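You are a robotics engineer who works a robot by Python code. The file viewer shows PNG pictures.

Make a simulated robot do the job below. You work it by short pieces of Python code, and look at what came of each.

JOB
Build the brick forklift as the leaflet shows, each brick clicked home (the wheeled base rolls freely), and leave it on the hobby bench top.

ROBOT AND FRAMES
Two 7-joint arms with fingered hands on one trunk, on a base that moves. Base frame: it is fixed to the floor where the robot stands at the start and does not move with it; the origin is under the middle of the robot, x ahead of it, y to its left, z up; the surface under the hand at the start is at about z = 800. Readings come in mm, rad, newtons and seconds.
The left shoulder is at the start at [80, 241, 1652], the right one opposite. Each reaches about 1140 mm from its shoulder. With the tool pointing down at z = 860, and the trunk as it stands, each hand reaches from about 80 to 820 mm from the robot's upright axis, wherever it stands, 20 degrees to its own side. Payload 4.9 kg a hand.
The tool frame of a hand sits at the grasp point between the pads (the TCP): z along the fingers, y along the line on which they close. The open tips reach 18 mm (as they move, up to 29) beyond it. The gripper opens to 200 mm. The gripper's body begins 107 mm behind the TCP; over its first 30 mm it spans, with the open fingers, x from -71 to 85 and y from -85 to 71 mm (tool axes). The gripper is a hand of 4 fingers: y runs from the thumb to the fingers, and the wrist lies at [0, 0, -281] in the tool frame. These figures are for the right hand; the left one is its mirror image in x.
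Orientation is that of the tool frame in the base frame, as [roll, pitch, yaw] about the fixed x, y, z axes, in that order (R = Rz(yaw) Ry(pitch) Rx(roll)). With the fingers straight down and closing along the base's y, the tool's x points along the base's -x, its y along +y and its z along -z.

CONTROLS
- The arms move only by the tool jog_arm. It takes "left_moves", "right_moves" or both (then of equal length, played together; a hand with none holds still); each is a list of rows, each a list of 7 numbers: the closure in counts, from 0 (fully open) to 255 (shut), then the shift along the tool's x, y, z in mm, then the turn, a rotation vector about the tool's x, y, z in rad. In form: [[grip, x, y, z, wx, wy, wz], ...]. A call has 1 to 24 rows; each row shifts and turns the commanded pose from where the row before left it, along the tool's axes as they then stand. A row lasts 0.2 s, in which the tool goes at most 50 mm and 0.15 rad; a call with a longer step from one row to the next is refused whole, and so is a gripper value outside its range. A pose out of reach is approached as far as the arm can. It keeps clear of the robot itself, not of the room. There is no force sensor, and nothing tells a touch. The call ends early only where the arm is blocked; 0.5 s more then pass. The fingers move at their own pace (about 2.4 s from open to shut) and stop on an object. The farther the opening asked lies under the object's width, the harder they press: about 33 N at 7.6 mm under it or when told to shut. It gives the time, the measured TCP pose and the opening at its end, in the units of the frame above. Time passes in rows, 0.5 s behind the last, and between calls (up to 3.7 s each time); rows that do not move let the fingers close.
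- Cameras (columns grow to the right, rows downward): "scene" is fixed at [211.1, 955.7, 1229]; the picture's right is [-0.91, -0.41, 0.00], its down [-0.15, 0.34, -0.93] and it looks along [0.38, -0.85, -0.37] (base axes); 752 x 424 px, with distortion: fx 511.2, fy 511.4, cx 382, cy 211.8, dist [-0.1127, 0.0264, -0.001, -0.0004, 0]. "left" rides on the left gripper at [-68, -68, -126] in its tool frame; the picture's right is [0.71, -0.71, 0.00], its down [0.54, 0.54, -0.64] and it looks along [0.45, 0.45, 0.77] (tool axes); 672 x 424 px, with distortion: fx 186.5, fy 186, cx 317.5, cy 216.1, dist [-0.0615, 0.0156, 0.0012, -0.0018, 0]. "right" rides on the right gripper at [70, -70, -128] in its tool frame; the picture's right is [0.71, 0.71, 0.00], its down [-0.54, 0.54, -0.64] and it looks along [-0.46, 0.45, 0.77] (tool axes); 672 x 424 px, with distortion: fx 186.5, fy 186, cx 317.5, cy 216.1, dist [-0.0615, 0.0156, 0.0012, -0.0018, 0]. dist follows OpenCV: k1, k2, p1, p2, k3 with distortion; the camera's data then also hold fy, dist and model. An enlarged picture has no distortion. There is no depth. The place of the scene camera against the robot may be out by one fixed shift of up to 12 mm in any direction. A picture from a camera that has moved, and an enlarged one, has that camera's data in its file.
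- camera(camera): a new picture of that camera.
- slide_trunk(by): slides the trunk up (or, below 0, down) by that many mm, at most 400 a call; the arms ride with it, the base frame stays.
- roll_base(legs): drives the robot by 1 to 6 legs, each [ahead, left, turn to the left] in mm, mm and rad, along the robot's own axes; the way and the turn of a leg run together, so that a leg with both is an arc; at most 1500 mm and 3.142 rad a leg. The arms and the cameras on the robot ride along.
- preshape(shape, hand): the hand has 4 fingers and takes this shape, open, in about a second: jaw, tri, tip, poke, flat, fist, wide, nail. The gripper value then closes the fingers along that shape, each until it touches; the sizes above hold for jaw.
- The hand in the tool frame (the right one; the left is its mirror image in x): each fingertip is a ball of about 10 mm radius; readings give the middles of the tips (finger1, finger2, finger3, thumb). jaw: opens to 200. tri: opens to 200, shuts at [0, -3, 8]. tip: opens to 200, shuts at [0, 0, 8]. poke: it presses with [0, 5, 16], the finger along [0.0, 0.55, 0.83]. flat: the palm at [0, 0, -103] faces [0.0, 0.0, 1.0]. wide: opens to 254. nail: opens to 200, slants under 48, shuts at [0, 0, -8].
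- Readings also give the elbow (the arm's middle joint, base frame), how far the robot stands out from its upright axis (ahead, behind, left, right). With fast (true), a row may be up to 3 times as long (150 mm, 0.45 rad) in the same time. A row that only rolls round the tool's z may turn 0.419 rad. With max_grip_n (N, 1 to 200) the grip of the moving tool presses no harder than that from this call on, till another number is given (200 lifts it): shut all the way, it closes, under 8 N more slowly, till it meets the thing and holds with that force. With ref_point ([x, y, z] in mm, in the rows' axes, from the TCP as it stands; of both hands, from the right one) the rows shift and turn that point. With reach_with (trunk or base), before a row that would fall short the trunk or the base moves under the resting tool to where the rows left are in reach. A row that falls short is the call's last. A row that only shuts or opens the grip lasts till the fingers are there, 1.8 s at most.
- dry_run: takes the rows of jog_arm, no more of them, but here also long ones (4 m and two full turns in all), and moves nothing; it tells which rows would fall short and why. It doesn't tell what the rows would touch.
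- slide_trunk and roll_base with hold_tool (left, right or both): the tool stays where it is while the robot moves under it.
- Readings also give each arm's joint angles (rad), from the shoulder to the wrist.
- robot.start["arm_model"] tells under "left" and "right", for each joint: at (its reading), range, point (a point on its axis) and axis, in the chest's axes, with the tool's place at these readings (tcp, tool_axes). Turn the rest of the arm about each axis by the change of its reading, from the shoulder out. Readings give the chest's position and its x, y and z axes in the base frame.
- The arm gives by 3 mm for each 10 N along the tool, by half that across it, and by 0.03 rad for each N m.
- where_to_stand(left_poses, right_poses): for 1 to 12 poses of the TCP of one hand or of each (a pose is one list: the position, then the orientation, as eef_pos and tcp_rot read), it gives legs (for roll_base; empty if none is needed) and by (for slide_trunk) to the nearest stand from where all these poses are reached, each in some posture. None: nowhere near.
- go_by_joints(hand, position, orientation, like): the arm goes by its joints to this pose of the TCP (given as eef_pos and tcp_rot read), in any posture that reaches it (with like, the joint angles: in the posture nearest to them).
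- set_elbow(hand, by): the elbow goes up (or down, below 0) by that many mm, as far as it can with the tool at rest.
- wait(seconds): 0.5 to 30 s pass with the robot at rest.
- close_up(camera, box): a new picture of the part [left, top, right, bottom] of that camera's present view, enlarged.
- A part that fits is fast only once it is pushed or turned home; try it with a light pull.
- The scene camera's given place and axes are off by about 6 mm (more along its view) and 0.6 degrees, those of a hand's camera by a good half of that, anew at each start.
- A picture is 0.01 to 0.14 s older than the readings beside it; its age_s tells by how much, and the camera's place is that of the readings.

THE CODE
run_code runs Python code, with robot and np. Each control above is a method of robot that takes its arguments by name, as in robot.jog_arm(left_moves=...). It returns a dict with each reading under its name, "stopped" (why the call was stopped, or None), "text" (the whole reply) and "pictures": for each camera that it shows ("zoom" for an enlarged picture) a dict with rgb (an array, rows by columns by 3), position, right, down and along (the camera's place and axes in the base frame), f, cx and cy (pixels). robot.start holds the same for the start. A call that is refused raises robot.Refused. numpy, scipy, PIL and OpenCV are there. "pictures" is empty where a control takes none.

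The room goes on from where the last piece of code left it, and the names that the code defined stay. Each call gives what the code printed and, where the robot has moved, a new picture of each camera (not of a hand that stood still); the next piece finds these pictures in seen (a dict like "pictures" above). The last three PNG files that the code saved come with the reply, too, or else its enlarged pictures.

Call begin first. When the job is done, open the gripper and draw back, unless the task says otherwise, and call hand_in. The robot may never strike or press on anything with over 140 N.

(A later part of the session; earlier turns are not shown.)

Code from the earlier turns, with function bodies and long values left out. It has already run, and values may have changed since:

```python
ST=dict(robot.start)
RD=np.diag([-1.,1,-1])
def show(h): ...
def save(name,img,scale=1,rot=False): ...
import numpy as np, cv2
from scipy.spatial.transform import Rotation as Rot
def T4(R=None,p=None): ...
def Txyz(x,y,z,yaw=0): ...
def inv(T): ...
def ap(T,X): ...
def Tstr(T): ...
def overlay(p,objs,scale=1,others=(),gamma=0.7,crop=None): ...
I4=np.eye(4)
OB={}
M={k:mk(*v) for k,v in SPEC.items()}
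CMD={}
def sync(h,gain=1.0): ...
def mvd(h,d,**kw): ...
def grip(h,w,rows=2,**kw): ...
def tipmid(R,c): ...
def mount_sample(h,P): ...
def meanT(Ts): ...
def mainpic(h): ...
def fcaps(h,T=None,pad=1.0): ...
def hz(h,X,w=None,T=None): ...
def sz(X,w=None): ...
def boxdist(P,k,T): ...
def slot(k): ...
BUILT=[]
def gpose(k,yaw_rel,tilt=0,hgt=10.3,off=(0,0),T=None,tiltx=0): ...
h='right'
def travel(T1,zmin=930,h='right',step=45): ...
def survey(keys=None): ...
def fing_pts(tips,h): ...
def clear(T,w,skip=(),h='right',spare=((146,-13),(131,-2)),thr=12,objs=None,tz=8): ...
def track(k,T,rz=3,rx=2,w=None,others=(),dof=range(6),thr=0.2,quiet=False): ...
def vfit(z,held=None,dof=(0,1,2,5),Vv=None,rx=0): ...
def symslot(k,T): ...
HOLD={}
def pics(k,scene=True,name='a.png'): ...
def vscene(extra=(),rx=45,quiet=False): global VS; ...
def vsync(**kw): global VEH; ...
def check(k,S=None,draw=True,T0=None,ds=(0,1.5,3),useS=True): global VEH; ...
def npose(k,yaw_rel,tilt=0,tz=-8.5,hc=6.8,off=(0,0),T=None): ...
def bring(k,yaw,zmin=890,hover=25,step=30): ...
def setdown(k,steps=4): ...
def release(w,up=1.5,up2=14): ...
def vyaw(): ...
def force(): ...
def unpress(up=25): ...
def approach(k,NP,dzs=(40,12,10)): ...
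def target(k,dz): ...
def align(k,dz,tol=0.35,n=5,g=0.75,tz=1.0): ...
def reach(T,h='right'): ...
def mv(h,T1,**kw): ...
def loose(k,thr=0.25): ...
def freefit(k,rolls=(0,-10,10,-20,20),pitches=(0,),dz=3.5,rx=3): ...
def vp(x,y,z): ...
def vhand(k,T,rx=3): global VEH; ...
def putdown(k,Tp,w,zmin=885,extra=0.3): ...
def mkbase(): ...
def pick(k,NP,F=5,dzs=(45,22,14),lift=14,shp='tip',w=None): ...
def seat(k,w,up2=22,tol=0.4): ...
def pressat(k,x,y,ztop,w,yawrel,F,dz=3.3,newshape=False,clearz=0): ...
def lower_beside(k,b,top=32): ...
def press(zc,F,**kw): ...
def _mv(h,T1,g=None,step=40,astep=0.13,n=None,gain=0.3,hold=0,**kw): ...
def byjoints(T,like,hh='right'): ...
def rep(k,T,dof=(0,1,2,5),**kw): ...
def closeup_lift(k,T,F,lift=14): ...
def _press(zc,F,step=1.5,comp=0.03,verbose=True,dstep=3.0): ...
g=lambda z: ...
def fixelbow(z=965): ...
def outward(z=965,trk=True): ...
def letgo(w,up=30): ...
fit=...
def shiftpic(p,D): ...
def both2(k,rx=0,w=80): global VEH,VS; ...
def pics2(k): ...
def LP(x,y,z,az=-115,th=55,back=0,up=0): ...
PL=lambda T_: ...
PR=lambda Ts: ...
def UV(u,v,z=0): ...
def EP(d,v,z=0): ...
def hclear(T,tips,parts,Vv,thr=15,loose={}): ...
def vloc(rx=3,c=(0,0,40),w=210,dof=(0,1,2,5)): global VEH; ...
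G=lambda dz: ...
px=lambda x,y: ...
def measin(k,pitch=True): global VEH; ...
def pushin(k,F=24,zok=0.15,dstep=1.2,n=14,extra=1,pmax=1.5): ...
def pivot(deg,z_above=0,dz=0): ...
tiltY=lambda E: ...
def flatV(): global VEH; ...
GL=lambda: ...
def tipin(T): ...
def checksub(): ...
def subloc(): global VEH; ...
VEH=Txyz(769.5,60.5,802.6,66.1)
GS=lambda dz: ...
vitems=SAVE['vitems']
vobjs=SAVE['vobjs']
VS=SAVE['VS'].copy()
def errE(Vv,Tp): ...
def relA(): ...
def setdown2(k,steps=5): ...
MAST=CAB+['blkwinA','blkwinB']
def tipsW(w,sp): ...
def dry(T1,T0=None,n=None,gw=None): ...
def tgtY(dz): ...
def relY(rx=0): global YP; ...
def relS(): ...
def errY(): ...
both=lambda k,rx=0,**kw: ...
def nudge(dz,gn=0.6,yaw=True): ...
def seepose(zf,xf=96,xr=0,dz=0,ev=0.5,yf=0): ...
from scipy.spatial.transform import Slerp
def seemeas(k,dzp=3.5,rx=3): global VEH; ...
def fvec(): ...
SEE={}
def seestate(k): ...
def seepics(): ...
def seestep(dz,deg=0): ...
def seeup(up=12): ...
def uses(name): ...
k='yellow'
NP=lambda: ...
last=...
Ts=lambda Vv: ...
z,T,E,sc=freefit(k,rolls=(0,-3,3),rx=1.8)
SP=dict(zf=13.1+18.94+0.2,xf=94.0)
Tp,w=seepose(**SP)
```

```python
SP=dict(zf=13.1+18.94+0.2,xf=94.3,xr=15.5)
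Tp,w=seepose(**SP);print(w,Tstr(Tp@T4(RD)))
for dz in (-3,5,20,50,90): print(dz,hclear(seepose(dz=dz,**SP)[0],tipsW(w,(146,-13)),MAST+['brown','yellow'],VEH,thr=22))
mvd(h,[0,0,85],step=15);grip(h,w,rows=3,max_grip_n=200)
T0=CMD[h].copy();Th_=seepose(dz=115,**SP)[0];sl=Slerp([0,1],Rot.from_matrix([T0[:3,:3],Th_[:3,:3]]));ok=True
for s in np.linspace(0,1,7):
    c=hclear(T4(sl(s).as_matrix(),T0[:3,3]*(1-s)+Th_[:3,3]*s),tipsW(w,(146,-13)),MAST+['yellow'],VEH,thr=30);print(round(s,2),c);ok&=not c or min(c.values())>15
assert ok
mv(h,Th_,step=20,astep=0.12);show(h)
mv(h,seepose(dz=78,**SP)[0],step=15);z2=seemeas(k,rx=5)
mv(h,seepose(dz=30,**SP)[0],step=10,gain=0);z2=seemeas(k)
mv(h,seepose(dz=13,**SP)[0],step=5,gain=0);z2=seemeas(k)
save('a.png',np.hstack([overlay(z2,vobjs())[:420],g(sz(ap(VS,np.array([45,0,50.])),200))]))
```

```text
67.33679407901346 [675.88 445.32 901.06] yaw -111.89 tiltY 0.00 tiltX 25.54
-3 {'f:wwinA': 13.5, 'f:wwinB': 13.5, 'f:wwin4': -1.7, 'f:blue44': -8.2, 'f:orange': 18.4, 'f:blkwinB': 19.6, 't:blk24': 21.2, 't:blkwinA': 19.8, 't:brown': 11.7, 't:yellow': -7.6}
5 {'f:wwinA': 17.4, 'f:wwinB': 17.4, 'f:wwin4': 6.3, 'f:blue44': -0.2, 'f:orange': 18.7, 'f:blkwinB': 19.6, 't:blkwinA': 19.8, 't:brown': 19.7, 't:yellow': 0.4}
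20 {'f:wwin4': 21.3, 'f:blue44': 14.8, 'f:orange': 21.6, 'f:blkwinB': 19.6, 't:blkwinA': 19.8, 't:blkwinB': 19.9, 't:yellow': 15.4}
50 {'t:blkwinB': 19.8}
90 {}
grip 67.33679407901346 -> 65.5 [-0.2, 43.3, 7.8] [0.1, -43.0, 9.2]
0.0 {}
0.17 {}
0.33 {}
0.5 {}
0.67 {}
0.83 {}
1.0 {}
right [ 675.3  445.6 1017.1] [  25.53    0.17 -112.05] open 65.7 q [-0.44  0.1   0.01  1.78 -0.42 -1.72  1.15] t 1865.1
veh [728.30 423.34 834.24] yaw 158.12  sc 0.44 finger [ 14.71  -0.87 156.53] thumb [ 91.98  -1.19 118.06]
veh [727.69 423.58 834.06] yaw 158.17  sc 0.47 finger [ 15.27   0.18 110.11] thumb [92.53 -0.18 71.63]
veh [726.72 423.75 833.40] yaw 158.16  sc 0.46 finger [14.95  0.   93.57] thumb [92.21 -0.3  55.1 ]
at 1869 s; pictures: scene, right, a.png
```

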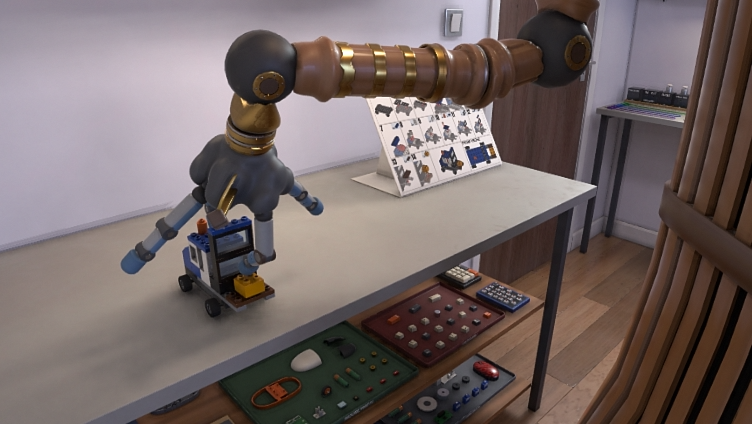

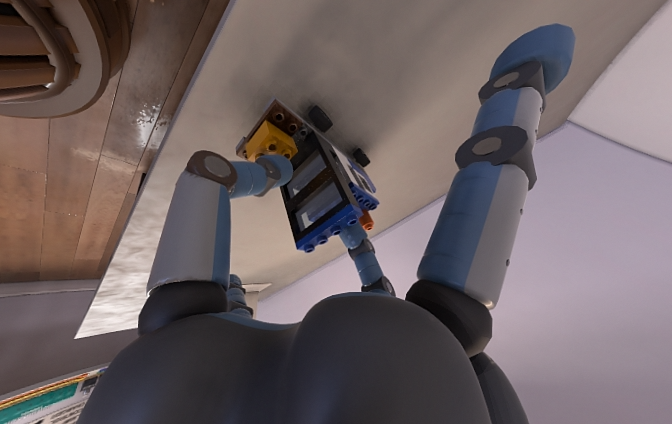

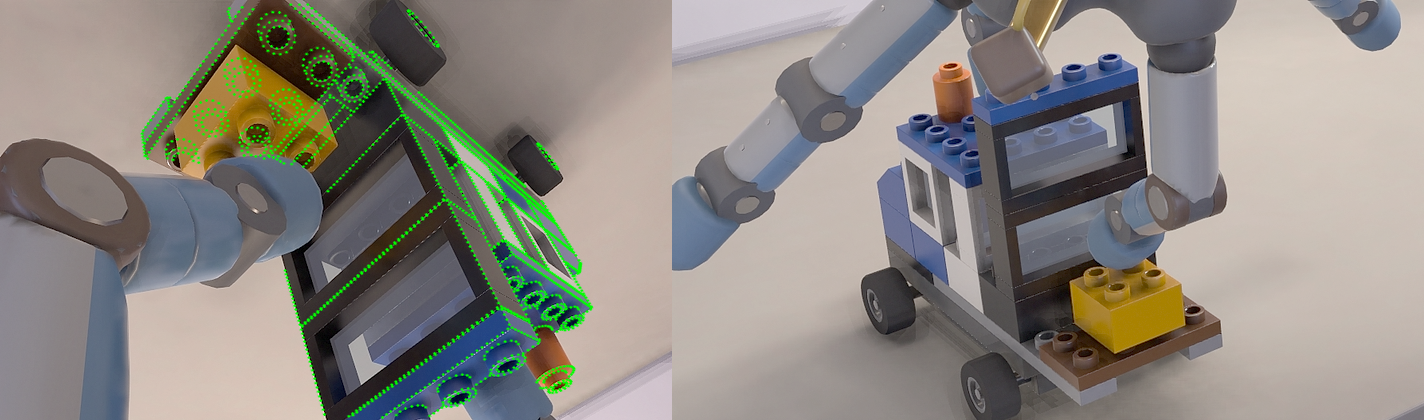

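```python
def aimthumb(xt,zt,n=3):
    for i in range(n):
        A=inv(VEH)@CMD[h];t=ap(A,np.array(ST[h+'_fingertips'][3]));e=np.array([xt,0,zt])-t
        if i and np.hypot(*e[:2])<0.6: break
        mvd(h,VEH[:3,:3]@(e*[0.75,0.75,1]),step=3,gain=0);seemeas(k)
aimthumb(94.2,49.5)
SEE.clear();seestate(k)
for i in range(10):
    seestep(2.0,0.3 if (SEE['pitch']<0.3 and SEE['F']>8) else 0);E=seestate(k)
    if SEE['F']>36 or SEE['pitch']>3.0 or np.hypot(*E[:2,3])>0.9 or abs(np.degrees(np.arcsin(E[2,0])))>5 or abs(np.degrees(np.arcsin(E[2,1])))>5: break
seepics()
```

```text
veh [728.47 423.70 833.75] yaw 158.17  sc 0.46 finger [18.09  0.82 87.62] thumb [95.35  0.52 49.15]
veh [727.61 423.35 832.93] yaw 158.15  sc 0.46 finger [16.56 -0.2  88.8 ] thumb [93.82 -0.49 50.32]
veh [727.74 423.72 833.76] yaw 158.17  sc 0.46 finger [16.82  0.55 87.15] thumb [94.08  0.24 48.67]
t1871 z909.3 F [-10.   1.   5.] rot [ 0.1 -0.1 -0.1] | [-0.00 0.00 3.70] yaw 0.09 tiltY 0.41 tiltX -0.42 sc 0.49 0.44 pitch -0.11 roll [ 0.5 -0.1] [-0.2, 43.3, 7.8] [0.1, -43.0, 9.2]
t1871 z907.3 F [-18.  -0.   8.] rot [ 0.1 -0.1 -0.1] | [0.00 0.01 3.64] yaw -0.15 tiltY -0.09 tiltX -0.56 sc 0.53 0.44 pitch -0.12 roll [ 0.6 -0.1] [-0.2, 43.3, 7.8] [0.1, -43.0, 9.2]
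t1872 z905.3 F [-11. -13.   5.] rot [ 0.1 -0.4 -0.1] | [0.00 0.01 3.65] yaw -0.10 tiltY -0.02 tiltX -0.52 sc 0.54 0.44 pitch -0.12 roll [ 0.6 -0.1] [-0.2, 43.3, 7.8] [0.1, -43.0, 9.2]
t1873 z903.3 F [-10.  -6.   6.] rot [-0.1  0.3 -0. ] | [0.01 0.01 3.35] yaw -0.23 tiltY 0.59 tiltX -0.42 sc 0.54 0.44 pitch 0.08 roll [ 1.2 -0. ] [-0.2, 43.3, 7.8] [-0.3, -42.5, 8.0]
t1874 z901.3 F [-8. -3.  6.] rot [-0.1  0.4 -0. ] | [0.01 0.03 3.26] yaw -0.17 tiltY 1.53 tiltX -0.80 sc 0.54 0.42 pitch 1.44 roll [-1.1  0.3] [-0.2, 43.3, 7.8] [0.1, -42.7, 7.8]
t1875 z899.3 F [-8.  0. 14.] rot [0.1 0.5 0. ] | [0.02 0.03 3.19] yaw -0.13 tiltY 2.51 tiltX -0.09 sc 0.53 0.42 pitch 2.09 roll [-3.1  0.4] [-0.2, 43.3, 7.8] [0.1, -42.7, 7.8]
t1875 z897.3 F [-11.  -1.  21.] rot [0.1 0.5 0. ] | [0.02 0.04 3.05] yaw -0.13 tiltY 3.16 tiltX 0.01 sc 0.51 0.43 pitch 2.55 roll [-3.1  0.5] [-0.2, 43.3, 7.8] [-0.3, -42.7, 7.9]
t1877 z895.3 F [-17.  -7.  29.] rot [-0.2  0.9 -0.1] | [0.02 0.03 2.06] yaw -0.06 tiltY 7.16 tiltX -0.12 sc 0.47 0.43 pitch 1.78 roll [-3.5  0.2] [0.4, 45.4, 8.9] [-0.3, -42.7, 7.9]
at 1877 s; pictures: scene, right, a.png
```

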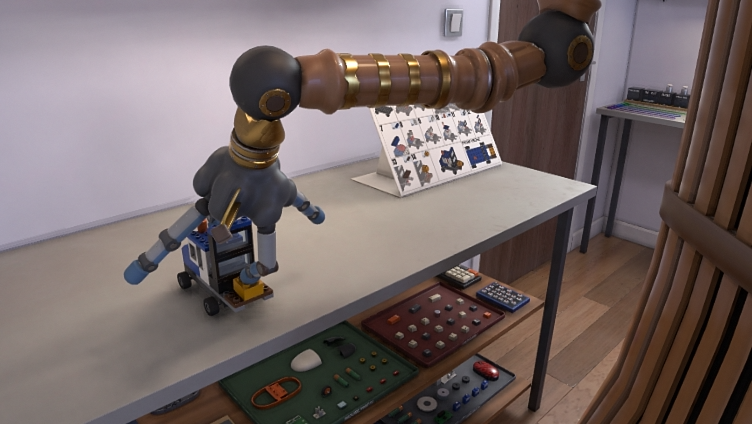

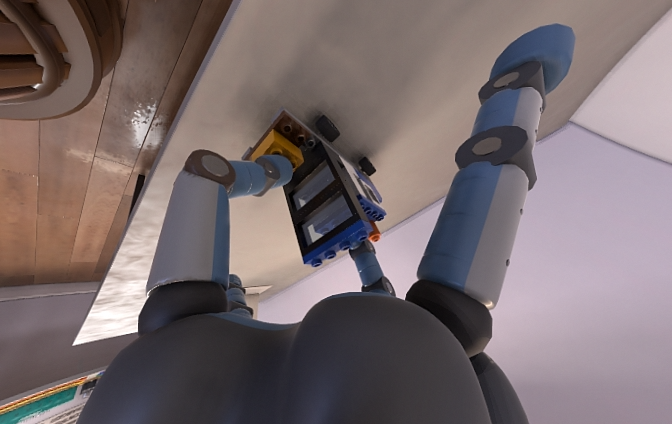

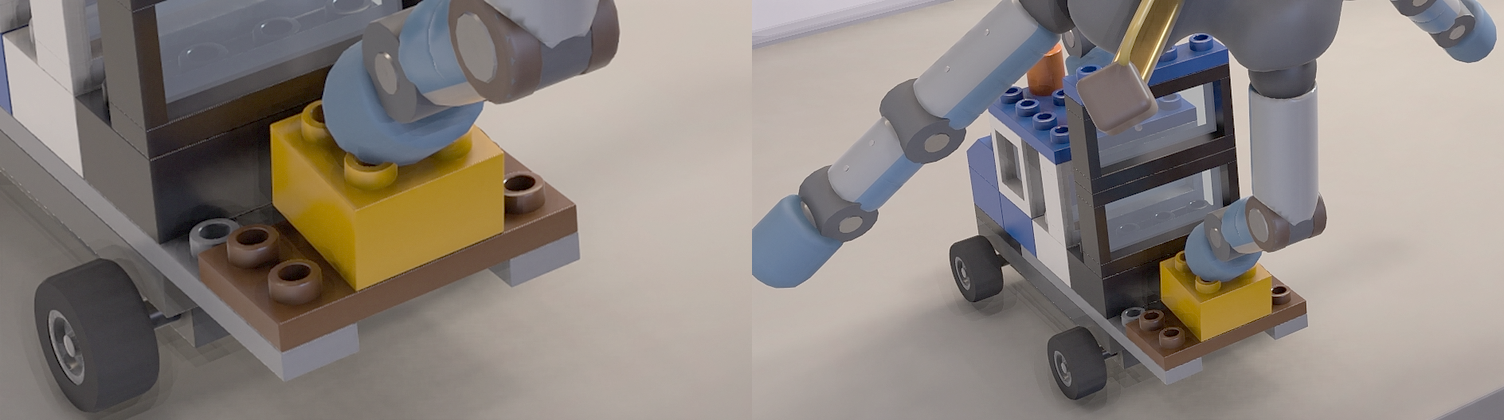

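```python
mvd(h,[0,0,5],step=1.2,gain=0);mvd(h,[0,0,8],step=0.6,gain=0);mvd(h,[0,0,5],step=2,gain=0);sync(h,0.4)
SEE.pop('V');vsync(extra=[(M[k],VS@HOLD['S']@Txyz(0,0,2))]);E=seestate(k);z2=seemeas(k,2.0);seepics()
```

```text
scene veh [734.35 422.35 834.80] yaw 158.42 tilt moved [-2.29 -0.26] 0.43
t1882 z913.2 F [-4. -5.  1.] rot [ 0.   0.2 -0. ] | [0.00 0.01 1.81] yaw -2.77 tiltY 3.27 tiltX -0.73 sc 0.24 0.43 pitch -0.12 roll [ 0.4 -0. ] [0.1, 43.8, 8.6] [0.5, -43.4, 9.2]
veh [730.81 422.66 834.46] yaw 158.49  sc 0.43 finger [18.98 -0.18 90.25] thumb [97.09 -1.04 51.49]
at 1882 s; pictures: scene, right, a.png
```

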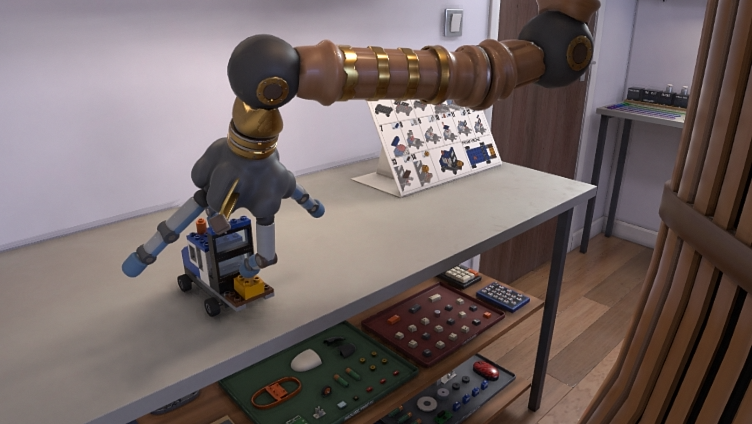

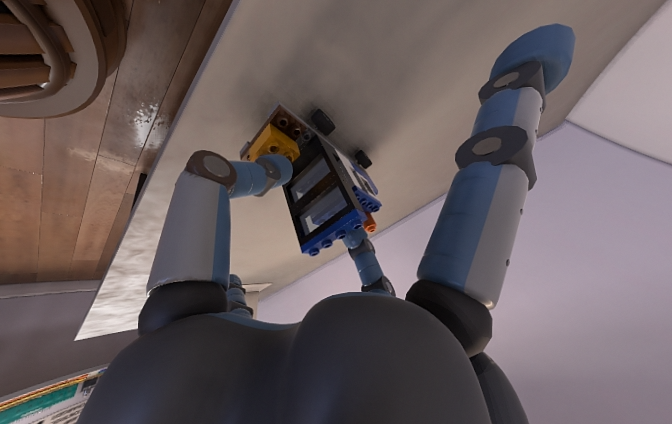

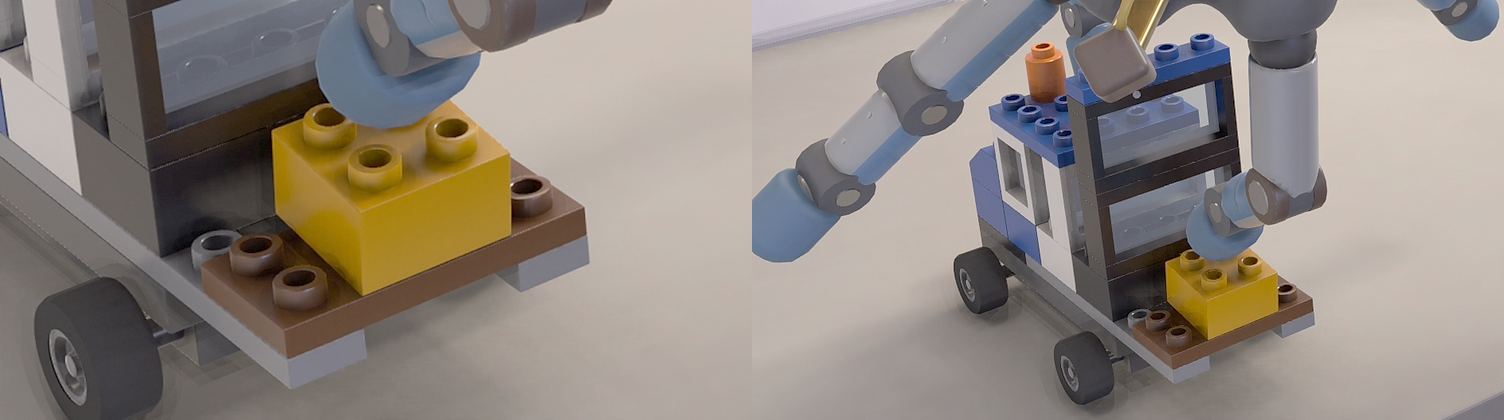

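```python
def seestate(k):
    V0=SEE.get('V',VS);S=HOLD['S'];dz0=SEE.get('dz',3.5)
    s2=sz(ap(VS,np.array([30,0,35.])),200);s1=sz(ap(V0,np.array([92,0,S[2,3]+6])),95)
    its=[it for it,n in zip(vitems(),['base']+BUILT) if n!=k];best=None
    for dp,dx in [(a,b) for a in (0,1.2,-1.2) for b in (0,1.5,-1.5)]:
        Vi=V0@T4(None,[49+dx,0,-16])@T4(Rot.from_euler('y',dp,degrees=True).as_matrix())@T4(None,[-49,0,16])
        Vv,i=fit([s2],its,Vi,(0,1,2,4,5),Ls=(6,4,3,2),others=[(M[k],Vi@S@Txyz(0,0,dz0))],prior=(Vi,np.r_[3,.7,.5,.05,.05,.02]))
        if best is None or i['sc']>best[1]:best=(Vv,i['sc'])
        if best[1]>0.37:break
    Vv,i=fit([s1,s2],its,best[0],(0,1,2,4,5),Ls=(4,3,2),others=[(M[k],best[0]@S@Txyz(0,0,dz0))],prior=(best[0],np.r_[1,.7,.5,.05,.05,.02]))
    oth=[(m,Vv@t@Txyz(0,0,-0.5)) for m,t in its];b=None
    for d,p_ in ((0,0),(1,0),(2,0),(3.3,0),(0.5,1.8),(1,3.5),(1.5,5.3),(2,7),(1,-3.5),(2,-7)):
        Ti=Vv@T4(Rot.from_euler('y',p_,degrees=True).as_matrix()@S[:3,:3],S[:3,3]+[0,0,d]);Tp,j=fit([s1],[(M[k],I4)],Ti,range(6),others=oth,Ls=(6,4,3,2),prior=(Ti,np.r_[[.15]*2,5,[.08]*3]))
        if b is None or j['sc']>b[1]:b=(Tp,j['sc'])
    Tp=b[0];Sw=Vv@S;E=T4(Vv[:3,:3].T)@T4(None,Tp[:3,3]-Sw[:3,3])@T4(Tp[:3,:3]@Sw[:3,:3].T@Vv[:3,:3])
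    f,rv=fvec();SEE.update(V=Vv,dz=max(0,E[2,3]),s=(s1,s2,Tp),E=E,F=f[2],pitch=np.degrees(np.arcsin(-Vv[2,0])));tp=ST[h+'_fingertips']
    print('t%.0f z%.1f'%(ST['time'],CMD[h][2,3]),'F',np.round(f),'|',Tstr(E),'sc %.2f %.2f'%(b[1],i['sc']),'pitch %.2f'%SEE['pitch'],'roll',np.round((inv(VS)@Vv)[:2,3],1));return E
seestate(k)
SP=dict(zf=32.2+1.6,xf=90.8,xr=15.5,ev=1.5);Tp,w=seepose(**SP);print(w);grip(h,w+0.5,rows=3)
mv(h,seepose(dz=8,**SP)[0],step=3,gain=0);seemeas(k,2.0)
aimthumb(90.6,52.0)
for i in range(13):
    seestep(2.0,0.3 if (SEE['pitch']<0.3 and SEE['F']>8) else 0);E=seestate(k)
    if SEE['F']>44 or SEE['pitch']>3.0 or np.hypot(*E[:2,3])>0.9 or E[2,3]<0.15 or np.degrees(np.arcsin(-E[2,0]))>9: break
seepics()
```

```text
t1882 z913.2 F [-4. -5.  1.] | [0.05 -0.02 2.20] yaw 0.07 tiltY 8.06 tiltX 0.15 sc 0.46 0.43 pitch -0.12 roll [ 0.5 -0.1]
63.07887818212279
grip 63.57887818212279 -> 62.4 [0.0, 40.3, 8.1] [-0.2, -41.1, 9.0]
veh [730.88 423.24 834.79] yaw 158.22  sc 0.45 finger [16.43  0.64 86.95] thumb [89.82  1.18 51.74]
veh [731.65 423.65 834.24] yaw 158.27  sc 0.46 finger [17.57  0.41 87.76] thumb [90.97  0.89 52.55]
veh [730.80 423.06 834.46] yaw 158.26  sc 0.44 finger [16.72 -1.12 86.99] thumb [90.12 -0.63 51.78]
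veh [730.80 423.08 834.95] yaw 158.26  sc 0.45 finger [17.08 -0.64 86.72] thumb [90.47 -0.15 51.51]
t1886 z910.0 F [-8. -4.  0.] | [0.01 -0.01 2.17] yaw 0.08 tiltY 8.05 tiltX 0.08 sc 0.45 0.43 pitch -0.13 roll [ 0.6 -0.1]
t1887 z908.0 F [-2. -6. -0.] | [0.01 -0.01 2.17] yaw 0.07 tiltY 8.03 tiltX 0.07 sc 0.46 0.43 pitch -0.13 roll [ 0.6 -0.1]
t1888 z906.0 F [-1.  4.  9.] | [0.01 -0.01 2.18] yaw 0.04 tiltY 8.05 tiltX 0.09 sc 0.47 0.43 pitch -0.12 roll [ 0.2 -0.1]
t1888 z904.0 F [-15.   3.   9.] | [0.02 0.01 2.09] yaw 0.06 tiltY 7.80 tiltX -0.08 sc 0.42 0.41 pitch 2.14 roll [-3.9 -0.1]
t1889 z902.0 F [-19.   2.  18.] | [0.07 0.01 2.02] yaw 0.03 tiltY 7.27 tiltX -0.39 sc 0.43 0.42 pitch 3.13 roll [-5.5 -0.1]
at 1889 s; pictures: scene, right, a.png
```

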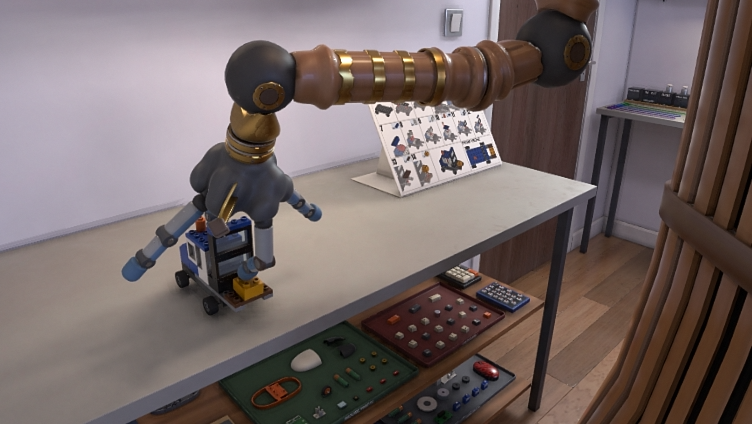

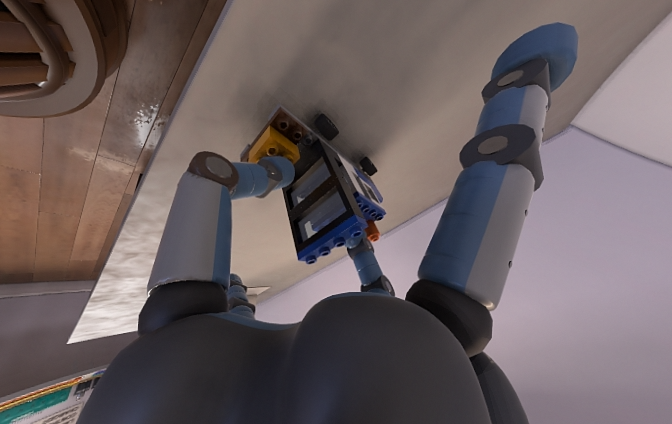

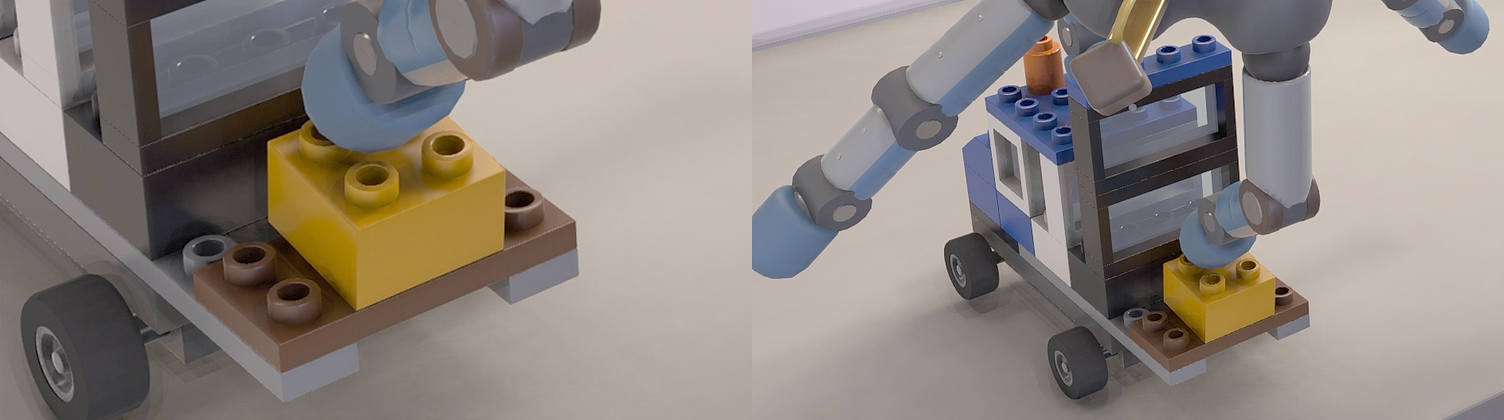

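```python
for i in range(10):
    seestep(2.0,-0.5 if SEE['pitch']>2.0 else (0.3 if SEE['pitch']<0.3 else 0));E=seestate(k)
    if SEE['F']>50 or SEE['pitch']>4.3 or np.hypot(*E[:2,3])>0.9 or E[2,3]<0.15 or np.degrees(np.arcsin(-E[2,0]))>9: break
seepics()
```

```text
t1890 z900.0 F [-5. -6. 18.] | [0.06 0.00 2.05] yaw -0.20 tiltY 7.10 tiltX -0.14 sc 0.46 0.43 pitch 2.27 roll [-4.7 -0.5]
t1890 z898.0 F [-4. -7. 27.] | [0.05 0.01 1.96] yaw -0.13 tiltY 6.96 tiltX -0.16 sc 0.49 0.43 pitch 2.02 roll [-3.2 -0.5]
t1891 z896.1 F [-6. -6. 28.] | [-0.03 0.03 1.67] yaw -0.07 tiltY 5.19 tiltX 0.54 sc 0.51 0.44 pitch 1.76 roll [-3.  -0.6]
t1892 z894.1 F [-7.  4. 36.] | [0.05 0.03 0.36] yaw -0.16 tiltY -0.42 tiltX 1.26 sc 0.54 0.43 pitch -0.14 roll [ 2.  -1.2]
t1893 z892.0 F [-16.  -3.  45.] | [0.01 0.03 0.37] yaw 0.03 tiltY 0.00 tiltX 1.27 sc 0.55 0.43 pitch 0.24 roll [ 0.2 -1.1]
t1894 z890.0 F [-12.   0.  51.] | [0.02 0.03 0.36] yaw 0.02 tiltY -0.07 tiltX 1.25 sc 0.55 0.42 pitch -0.13 roll [-0.1 -1.4]
at 1895 s; pictures: scene, a.png
```

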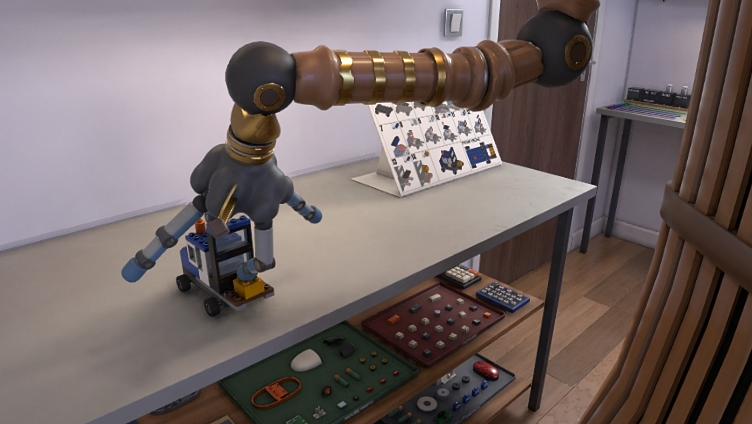

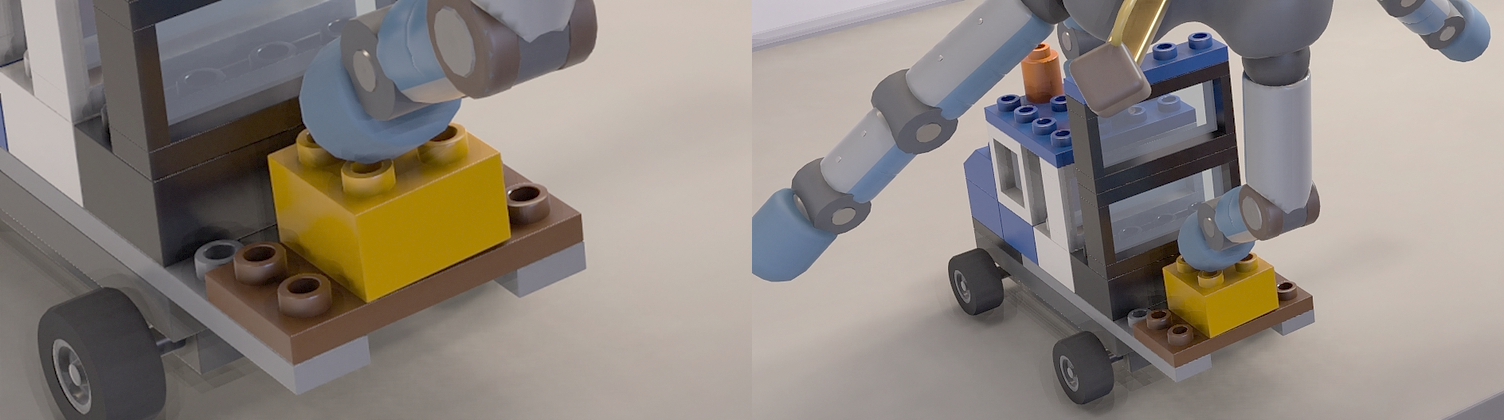

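```python
seeup(8);SEE.pop('V');vsync(extra=[(M[k],VS@HOLD['S'])]);E=seestate(k);z2=seemeas(k,0.3)
z,T,E2,sc=freefit(k,rolls=(0,),dz=0.3,rx=1.2)
s1=SEE['s'][0];save('a.png',np.hstack([g(s1),g(z)]))
```

```text
scene veh [736.87 424.03 834.80] yaw 161.06 tilt moved [-1.72 -2.49] 0.42
t1899 z913.7 F [-7. -3.  3.] | [-0.03 0.02 0.35] yaw 0.30 tiltY 0.61 tiltX 1.19 sc 0.45 0.43 pitch -0.14 roll [ 0.5 -0.1]
veh [733.52 424.94 833.80] yaw 160.81  sc 0.45 finger [16.24  1.13 89.99] thumb [92.87 -2.12 55.  ]
free yellow [-0.10 0.27 -0.18] yaw 0.05 tiltY -0.44 tiltX 1.17 0.39
at 1899 s; pictures: scene, right, a.png
```

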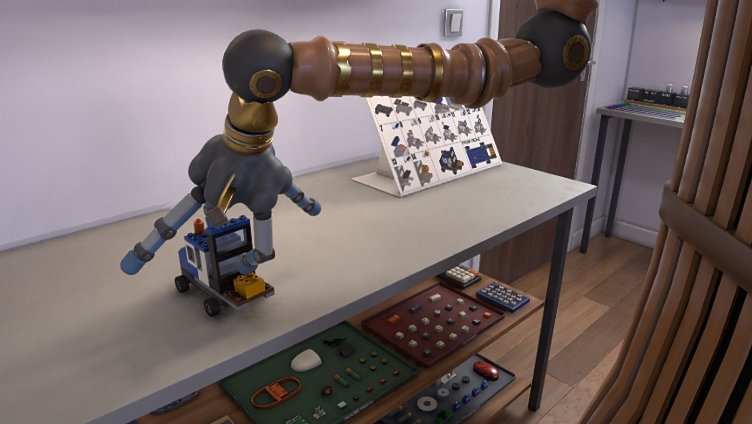

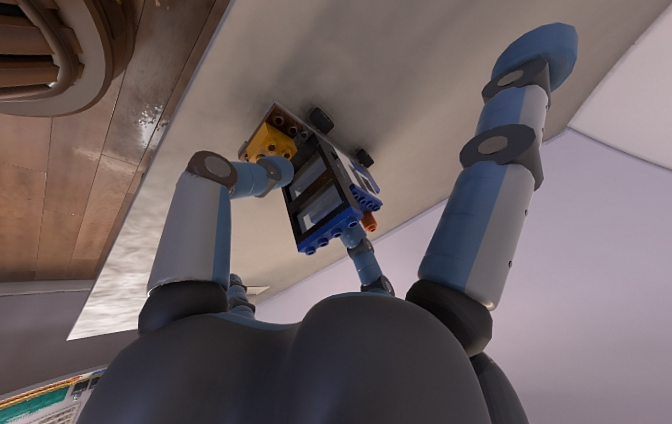

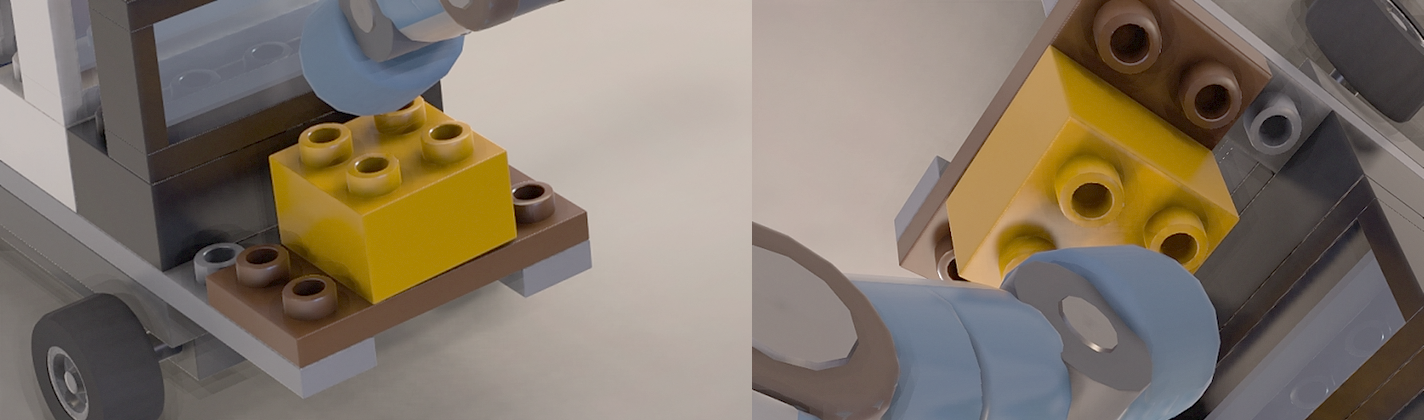

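```python
SP=dict(zf=32.2+1.6,xf=94.5,xr=15.5,ev=0.6,yf=6.0);Tp,w=seepose(**SP);print(w);grip(h,w+1.0,rows=3)
mv(h,seepose(dz=7,**SP)[0],step=3,gain=0);seemeas(k,0.3)
def aimthumb(xt,zt,n=3,yt=0):
    for i in range(n):
        A=inv(VEH)@CMD[h];t=ap(A,np.array(ST[h+'_fingertips'][3]));e=np.array([xt,yt,zt])-t
        if i and np.hypot(*e[:2])<0.7: break
        mvd(h,VEH[:3,:3]@(e*[0.7,0.7,1]),step=3,gain=0);seemeas(k,0.3)
aimthumb(94.5,49.0,yt=6.0)
for i in range(12):
    seestep(2.0,-0.4 if SEE['pitch']>1.5 else (0.3 if (SEE['pitch']<0.3 and SEE['F']>8) else 0));E=seestate(k)
    if SEE['F']>46 or SEE['pitch']>3.5 or np.hypot(*E[:2,3])>0.9 or (E[2,3]<0.12 and SEE['F']>30): break
seepics()
```

```text
67.02298546935747
grip 68.02298546935747 -> 68.0 [0.2, 44.4, 8.1] [0.2, -44.0, 8.3]
veh [733.54 425.40 834.17] yaw 161.13  sc 0.43 finger [14.54  0.1  86.81] thumb [94.74  5.74 50.06]
veh [733.94 425.38 833.56] yaw 161.18  sc 0.43 finger [14.76  0.37 86.36] thumb [94.96  5.94 49.61]
t1902 z906.9 F [-1.  1.  4.] | [-0.03 0.02 0.33] yaw 0.24 tiltY 0.60 tiltX 1.11 sc 0.45 0.42 pitch -0.14 roll [ 0.6 -0.1]
t1902 z904.9 F [ 1.  4. -2.] | [0.02 0.04 0.27] yaw -0.02 tiltY -0.09 tiltX 1.03 sc 0.46 0.42 pitch -0.15 roll [-0.3 -0.2]
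t1903 z902.9 F [ 3.  9. -1.] | [-0.02 0.04 0.29] yaw 0.07 tiltY 0.03 tiltX 1.07 sc 0.49 0.42 pitch -0.16 roll [-0.3 -0.2]
t1904 z900.9 F [-6. -1.  5.] | [-0.02 0.04 0.29] yaw 0.12 tiltY 0.08 tiltX 1.07 sc 0.48 0.41 pitch -0.18 roll [-1.2 -0.2]
t1904 z898.9 F [-5. -1. 11.] | [-0.02 0.04 0.26] yaw 0.18 tiltY 0.11 tiltX 1.02 sc 0.49 0.41 pitch -0.08 roll [-1.  -0.1]
t1906 z896.9 F [-8.  7. 18.] | [0.02 0.04 0.23] yaw 0.05 tiltY 0.02 tiltX 0.87 sc 0.49 0.41 pitch -0.09 roll [-0.5 -0. ]
t1906 z894.9 F [-10.  -3.  29.] | [-0.05 0.03 -0.01] yaw 0.10 tiltY 0.72 tiltX -0.36 sc 0.50 0.42 pitch 0.43 roll [-2.   0.2]
t1907 z892.9 F [-12.  -6.  38.] | [0.03 0.05 -0.14] yaw 0.14 tiltY 0.64 tiltX -0.57 sc 0.47 0.36 pitch 0.53 roll [-1.6  0.2]
at 1908 s; pictures: scene, right, a.png
```

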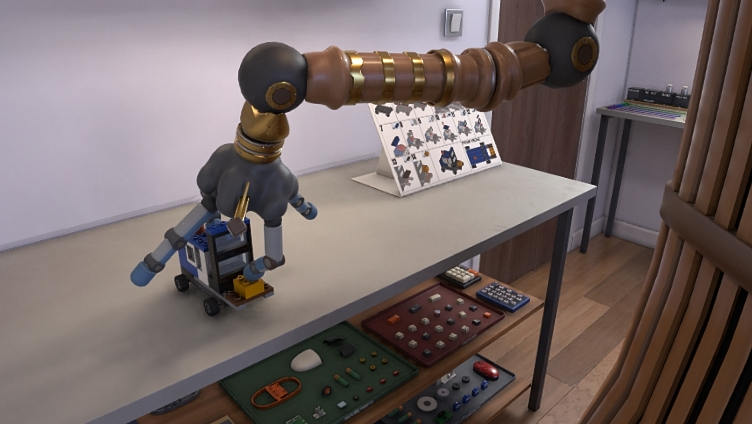

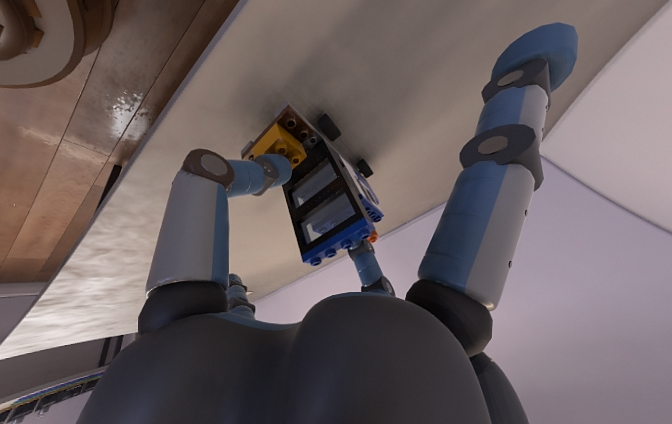

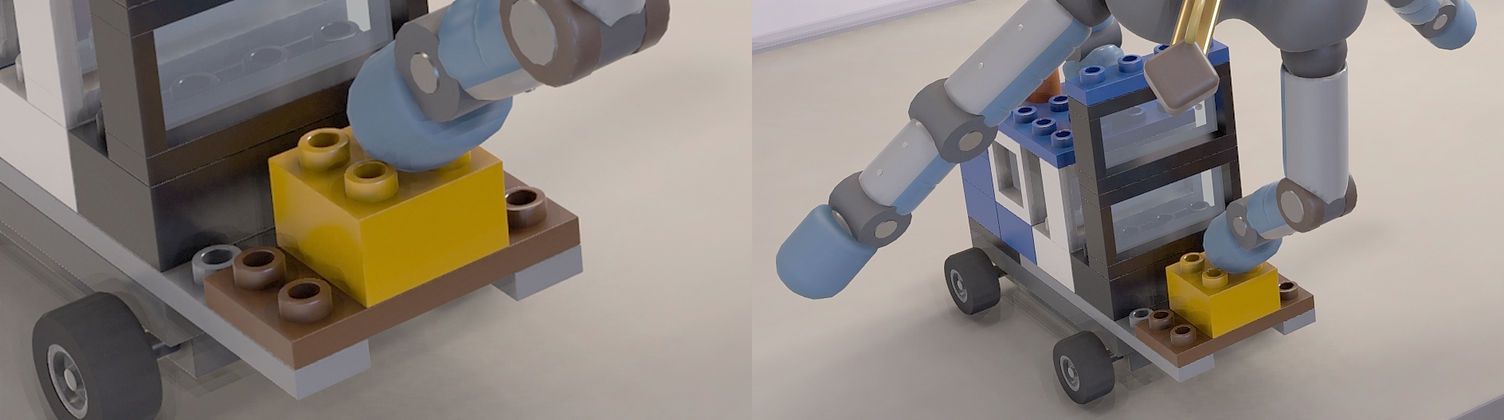

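```python
seeup(14);SEE.pop('V');vsync(extra=[(M[k],VS@HOLD['S'])]);E=seestate(k);z2=seemeas(k,0.0)
z,T,E2,sc=freefit(k,rolls=(0,),dz=0.0,rx=1.2);za=z
mvd(h,2*VEH[:3,0]+[0,0,100],step=14)
BUILT.append('yellow');OB.pop('yellow');vsync()
save('a.png',np.hstack([g(sz(ap(VS,np.array([85,0,15.])),100)),g(za)]))
save('b.png',np.hstack([g(sz(ap(VS,np.array([-10,-20,20.])),120)),g(sz(ap(VS,np.array([20,-10,75.])),130))]))
```

```text
scene veh [738.62 423.67 834.80] yaw 161.24 tilt moved [-1.78 -0.22] 0.42
t1913 z918.8 F [-2.  3.  2.] | [0.00 0.01 0.09] yaw 0.07 tiltY 0.97 tiltX -0.15 sc 0.46 0.43 pitch -0.13 roll [ 0.6 -0.1]
veh [734.94 424.16 832.96] yaw 161.31  sc 0.47 finger [17.25  0.08 97.02] thumb [96.02  4.95 59.93]
free yellow [-0.20 0.03 -0.16] yaw 0.07 tiltY 0.79 tiltX -0.22 0.39
scene veh [738.58 423.69 834.80] yaw 161.26 tilt moved [ 0.04 -0.01] 0.45
at 1915 s; pictures: scene, right, a.png, b.png
```

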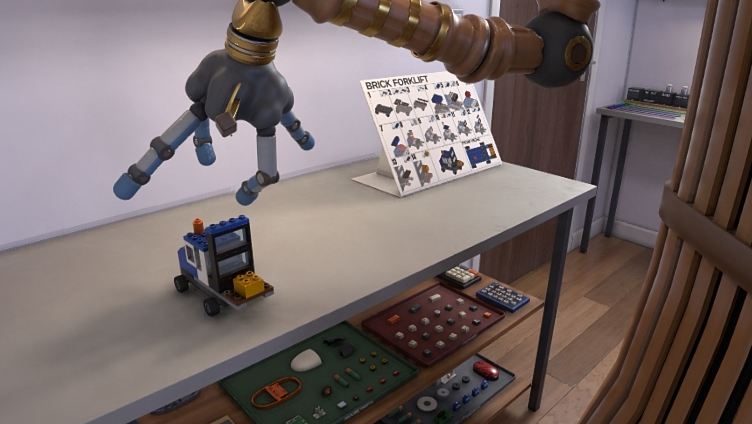

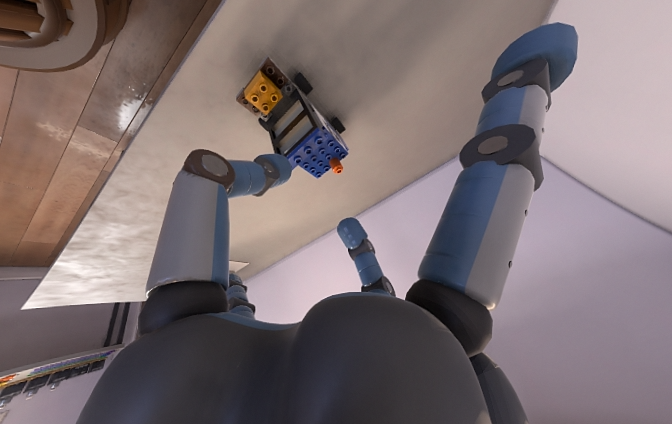

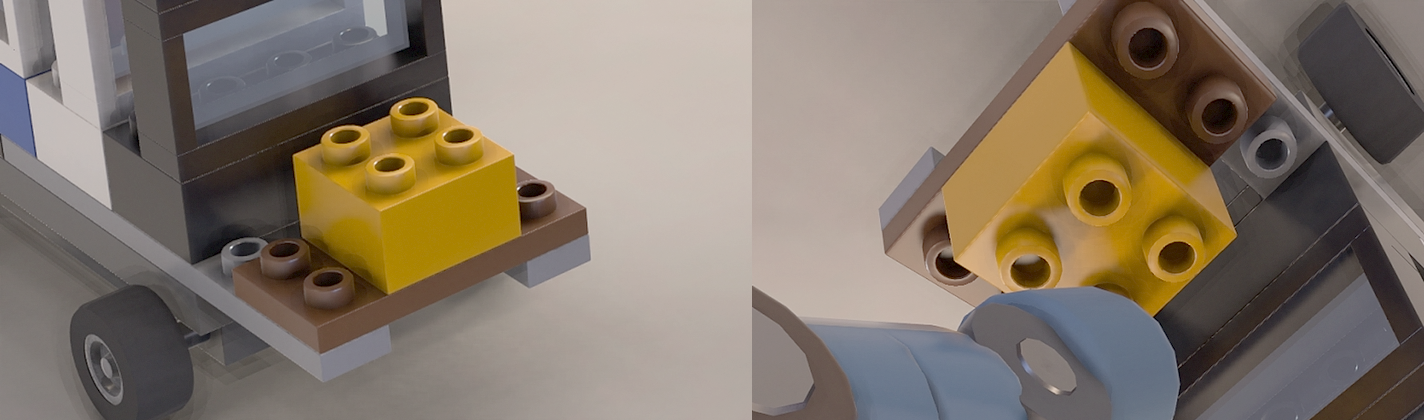

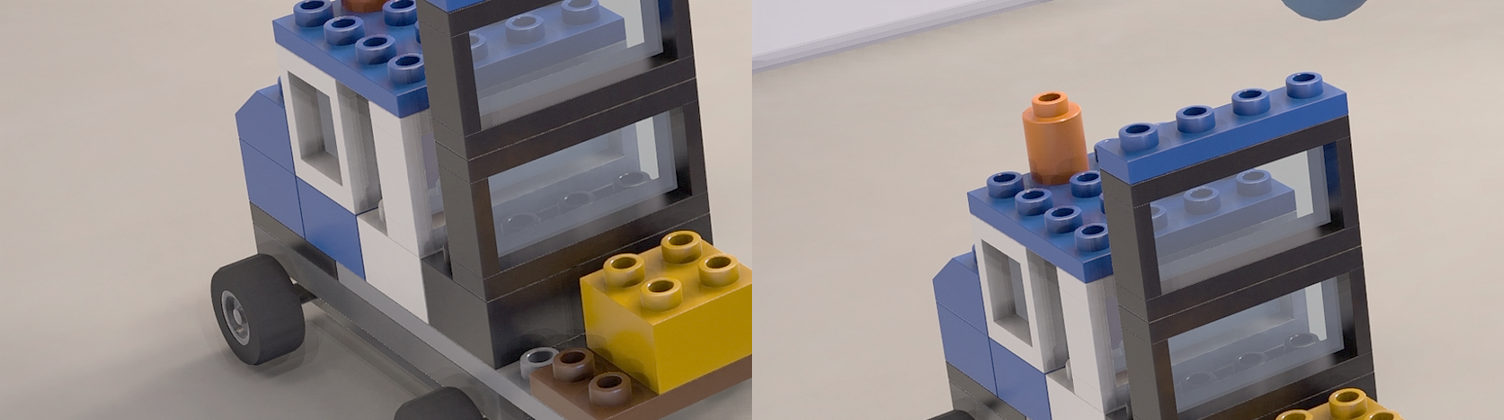

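```python
def partfit(n,zs,Vv):
    its=[(it,m) for it,m in zip(vitems(),['base']+BUILT)];oth=[(it[0],Vv@it[1]@Txyz(0,0,-0.3)) for it,m in its if m!=n]
    S=[it[1] for it,m in its if m==n][0];Ti=Vv@S
    Tp,j=fit(zs,[(M[n],I4)],Ti,range(6),others=oth,Ls=(4,3,2,2),prior=(Ti,np.r_[[.15]*2,5,[.05]*3]))
    Sw=Ti;E=T4(Vv[:3,:3].T)@T4(None,Tp[:3,3]-Sw[:3,3])@T4(Tp[:3,:3]@Sw[:3,:3].T@Vv[:3,:3]);return E,j['sc'],Tp
s2=sz(ap(VS,np.array([20,0,40.])),200);s1=sz(ap(VS,np.array([92,0,15.])),90)
Vv,i=fit([s1,s2],vitems(),VS,range(6),Ls=(4,3,2,2),prior=(VS,np.r_[1,1,.5,.05,.05,.05]));print(Tstr(Vv),i['sc'])
for n in BUILT:
    S=slot(n);zz=sz(ap(Vv,S[:3,3]+[0,0,M[n].H/2]),110)
    try: E,sc,Tp=partfit(n,[zz] if n not in('grayA','grayB') else [s1,s2],Vv);print(n,Tstr(E),round(sc,2))
    except Exception as e: print(n,'n/a',e)
r=robot.close_up(camera='scene',box=[222,268,277,310]);save('a.png',(255*(r['pictures']['zoom']['rgb']/255.)**0.6).astype(np.uint8),1.6)
```

```text
[738.27 423.91 834.93] yaw 161.29 tiltY -0.03 tiltX 0.00 0.43718646895239655
blk24p n/a need at least one array to concatenate
blk34 [0.00 0.01 0.06] yaw -0.41 tiltY 0.02 tiltX -0.11 0.3
grayB [-0.00 -0.00 0.01] yaw 0.12 tiltY 0.06 tiltX -0.11 0.53
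grayA [-0.01 -0.01 -0.04] yaw -0.03 tiltY 0.02 tiltX -0.49 0.47
blueA [0.01 0.01 -0.58] yaw 0.00 tiltY 0.15 tiltX -0.58 0.52
blueB [0.01 0.01 -0.20] yaw -0.14 tiltY 0.16 tiltX -0.53 0.55
wht24 [0.01 0.02 -0.27] yaw 0.08 tiltY 0.18 tiltX -0.29 0.6
blk24 [-0.01 -0.02 0.03] yaw 0.03 tiltY -0.10 tiltX 0.21 0.56
red n/a need at least one array to concatenate
slope [0.00 0.01 -0.01] yaw 0.29 tiltY 0.61 tiltX -0.41 0.53
wwinA [0.01 0.02 -0.01] yaw -0.11 tiltY -0.07 tiltX -0.10 0.58
wwinB n/a need at least one array to concatenate
wwin4 [0.01 0.02 0.23] yaw 0.12 tiltY 0.05 tiltX -0.01 0.58
blue44 [0.00 0.00 -0.09] yaw -0.04 tiltY 0.11 tiltX 0.13 0.43
orange [0.00 0.00 -0.16] yaw 0.00 tiltY 0.41 tiltX 0.14 0.42
blkwinA [-0.02 -0.03 0.06] yaw 0.05 tiltY -0.35 tiltX 0.10 0.48
blkwinB [-0.04 -0.06 0.02] yaw -0.09 tiltY -0.21 tiltX -0.05 0.44
brown [-0.00 -0.00 -0.08] yaw -0.17 tiltY -0.15 tiltX -0.05 0.43
yellow [-0.01 -0.01 0.09] yaw -0.06 tiltY 0.84 tiltX -0.03 0.49
at 1915 s; pictures: a.png
```

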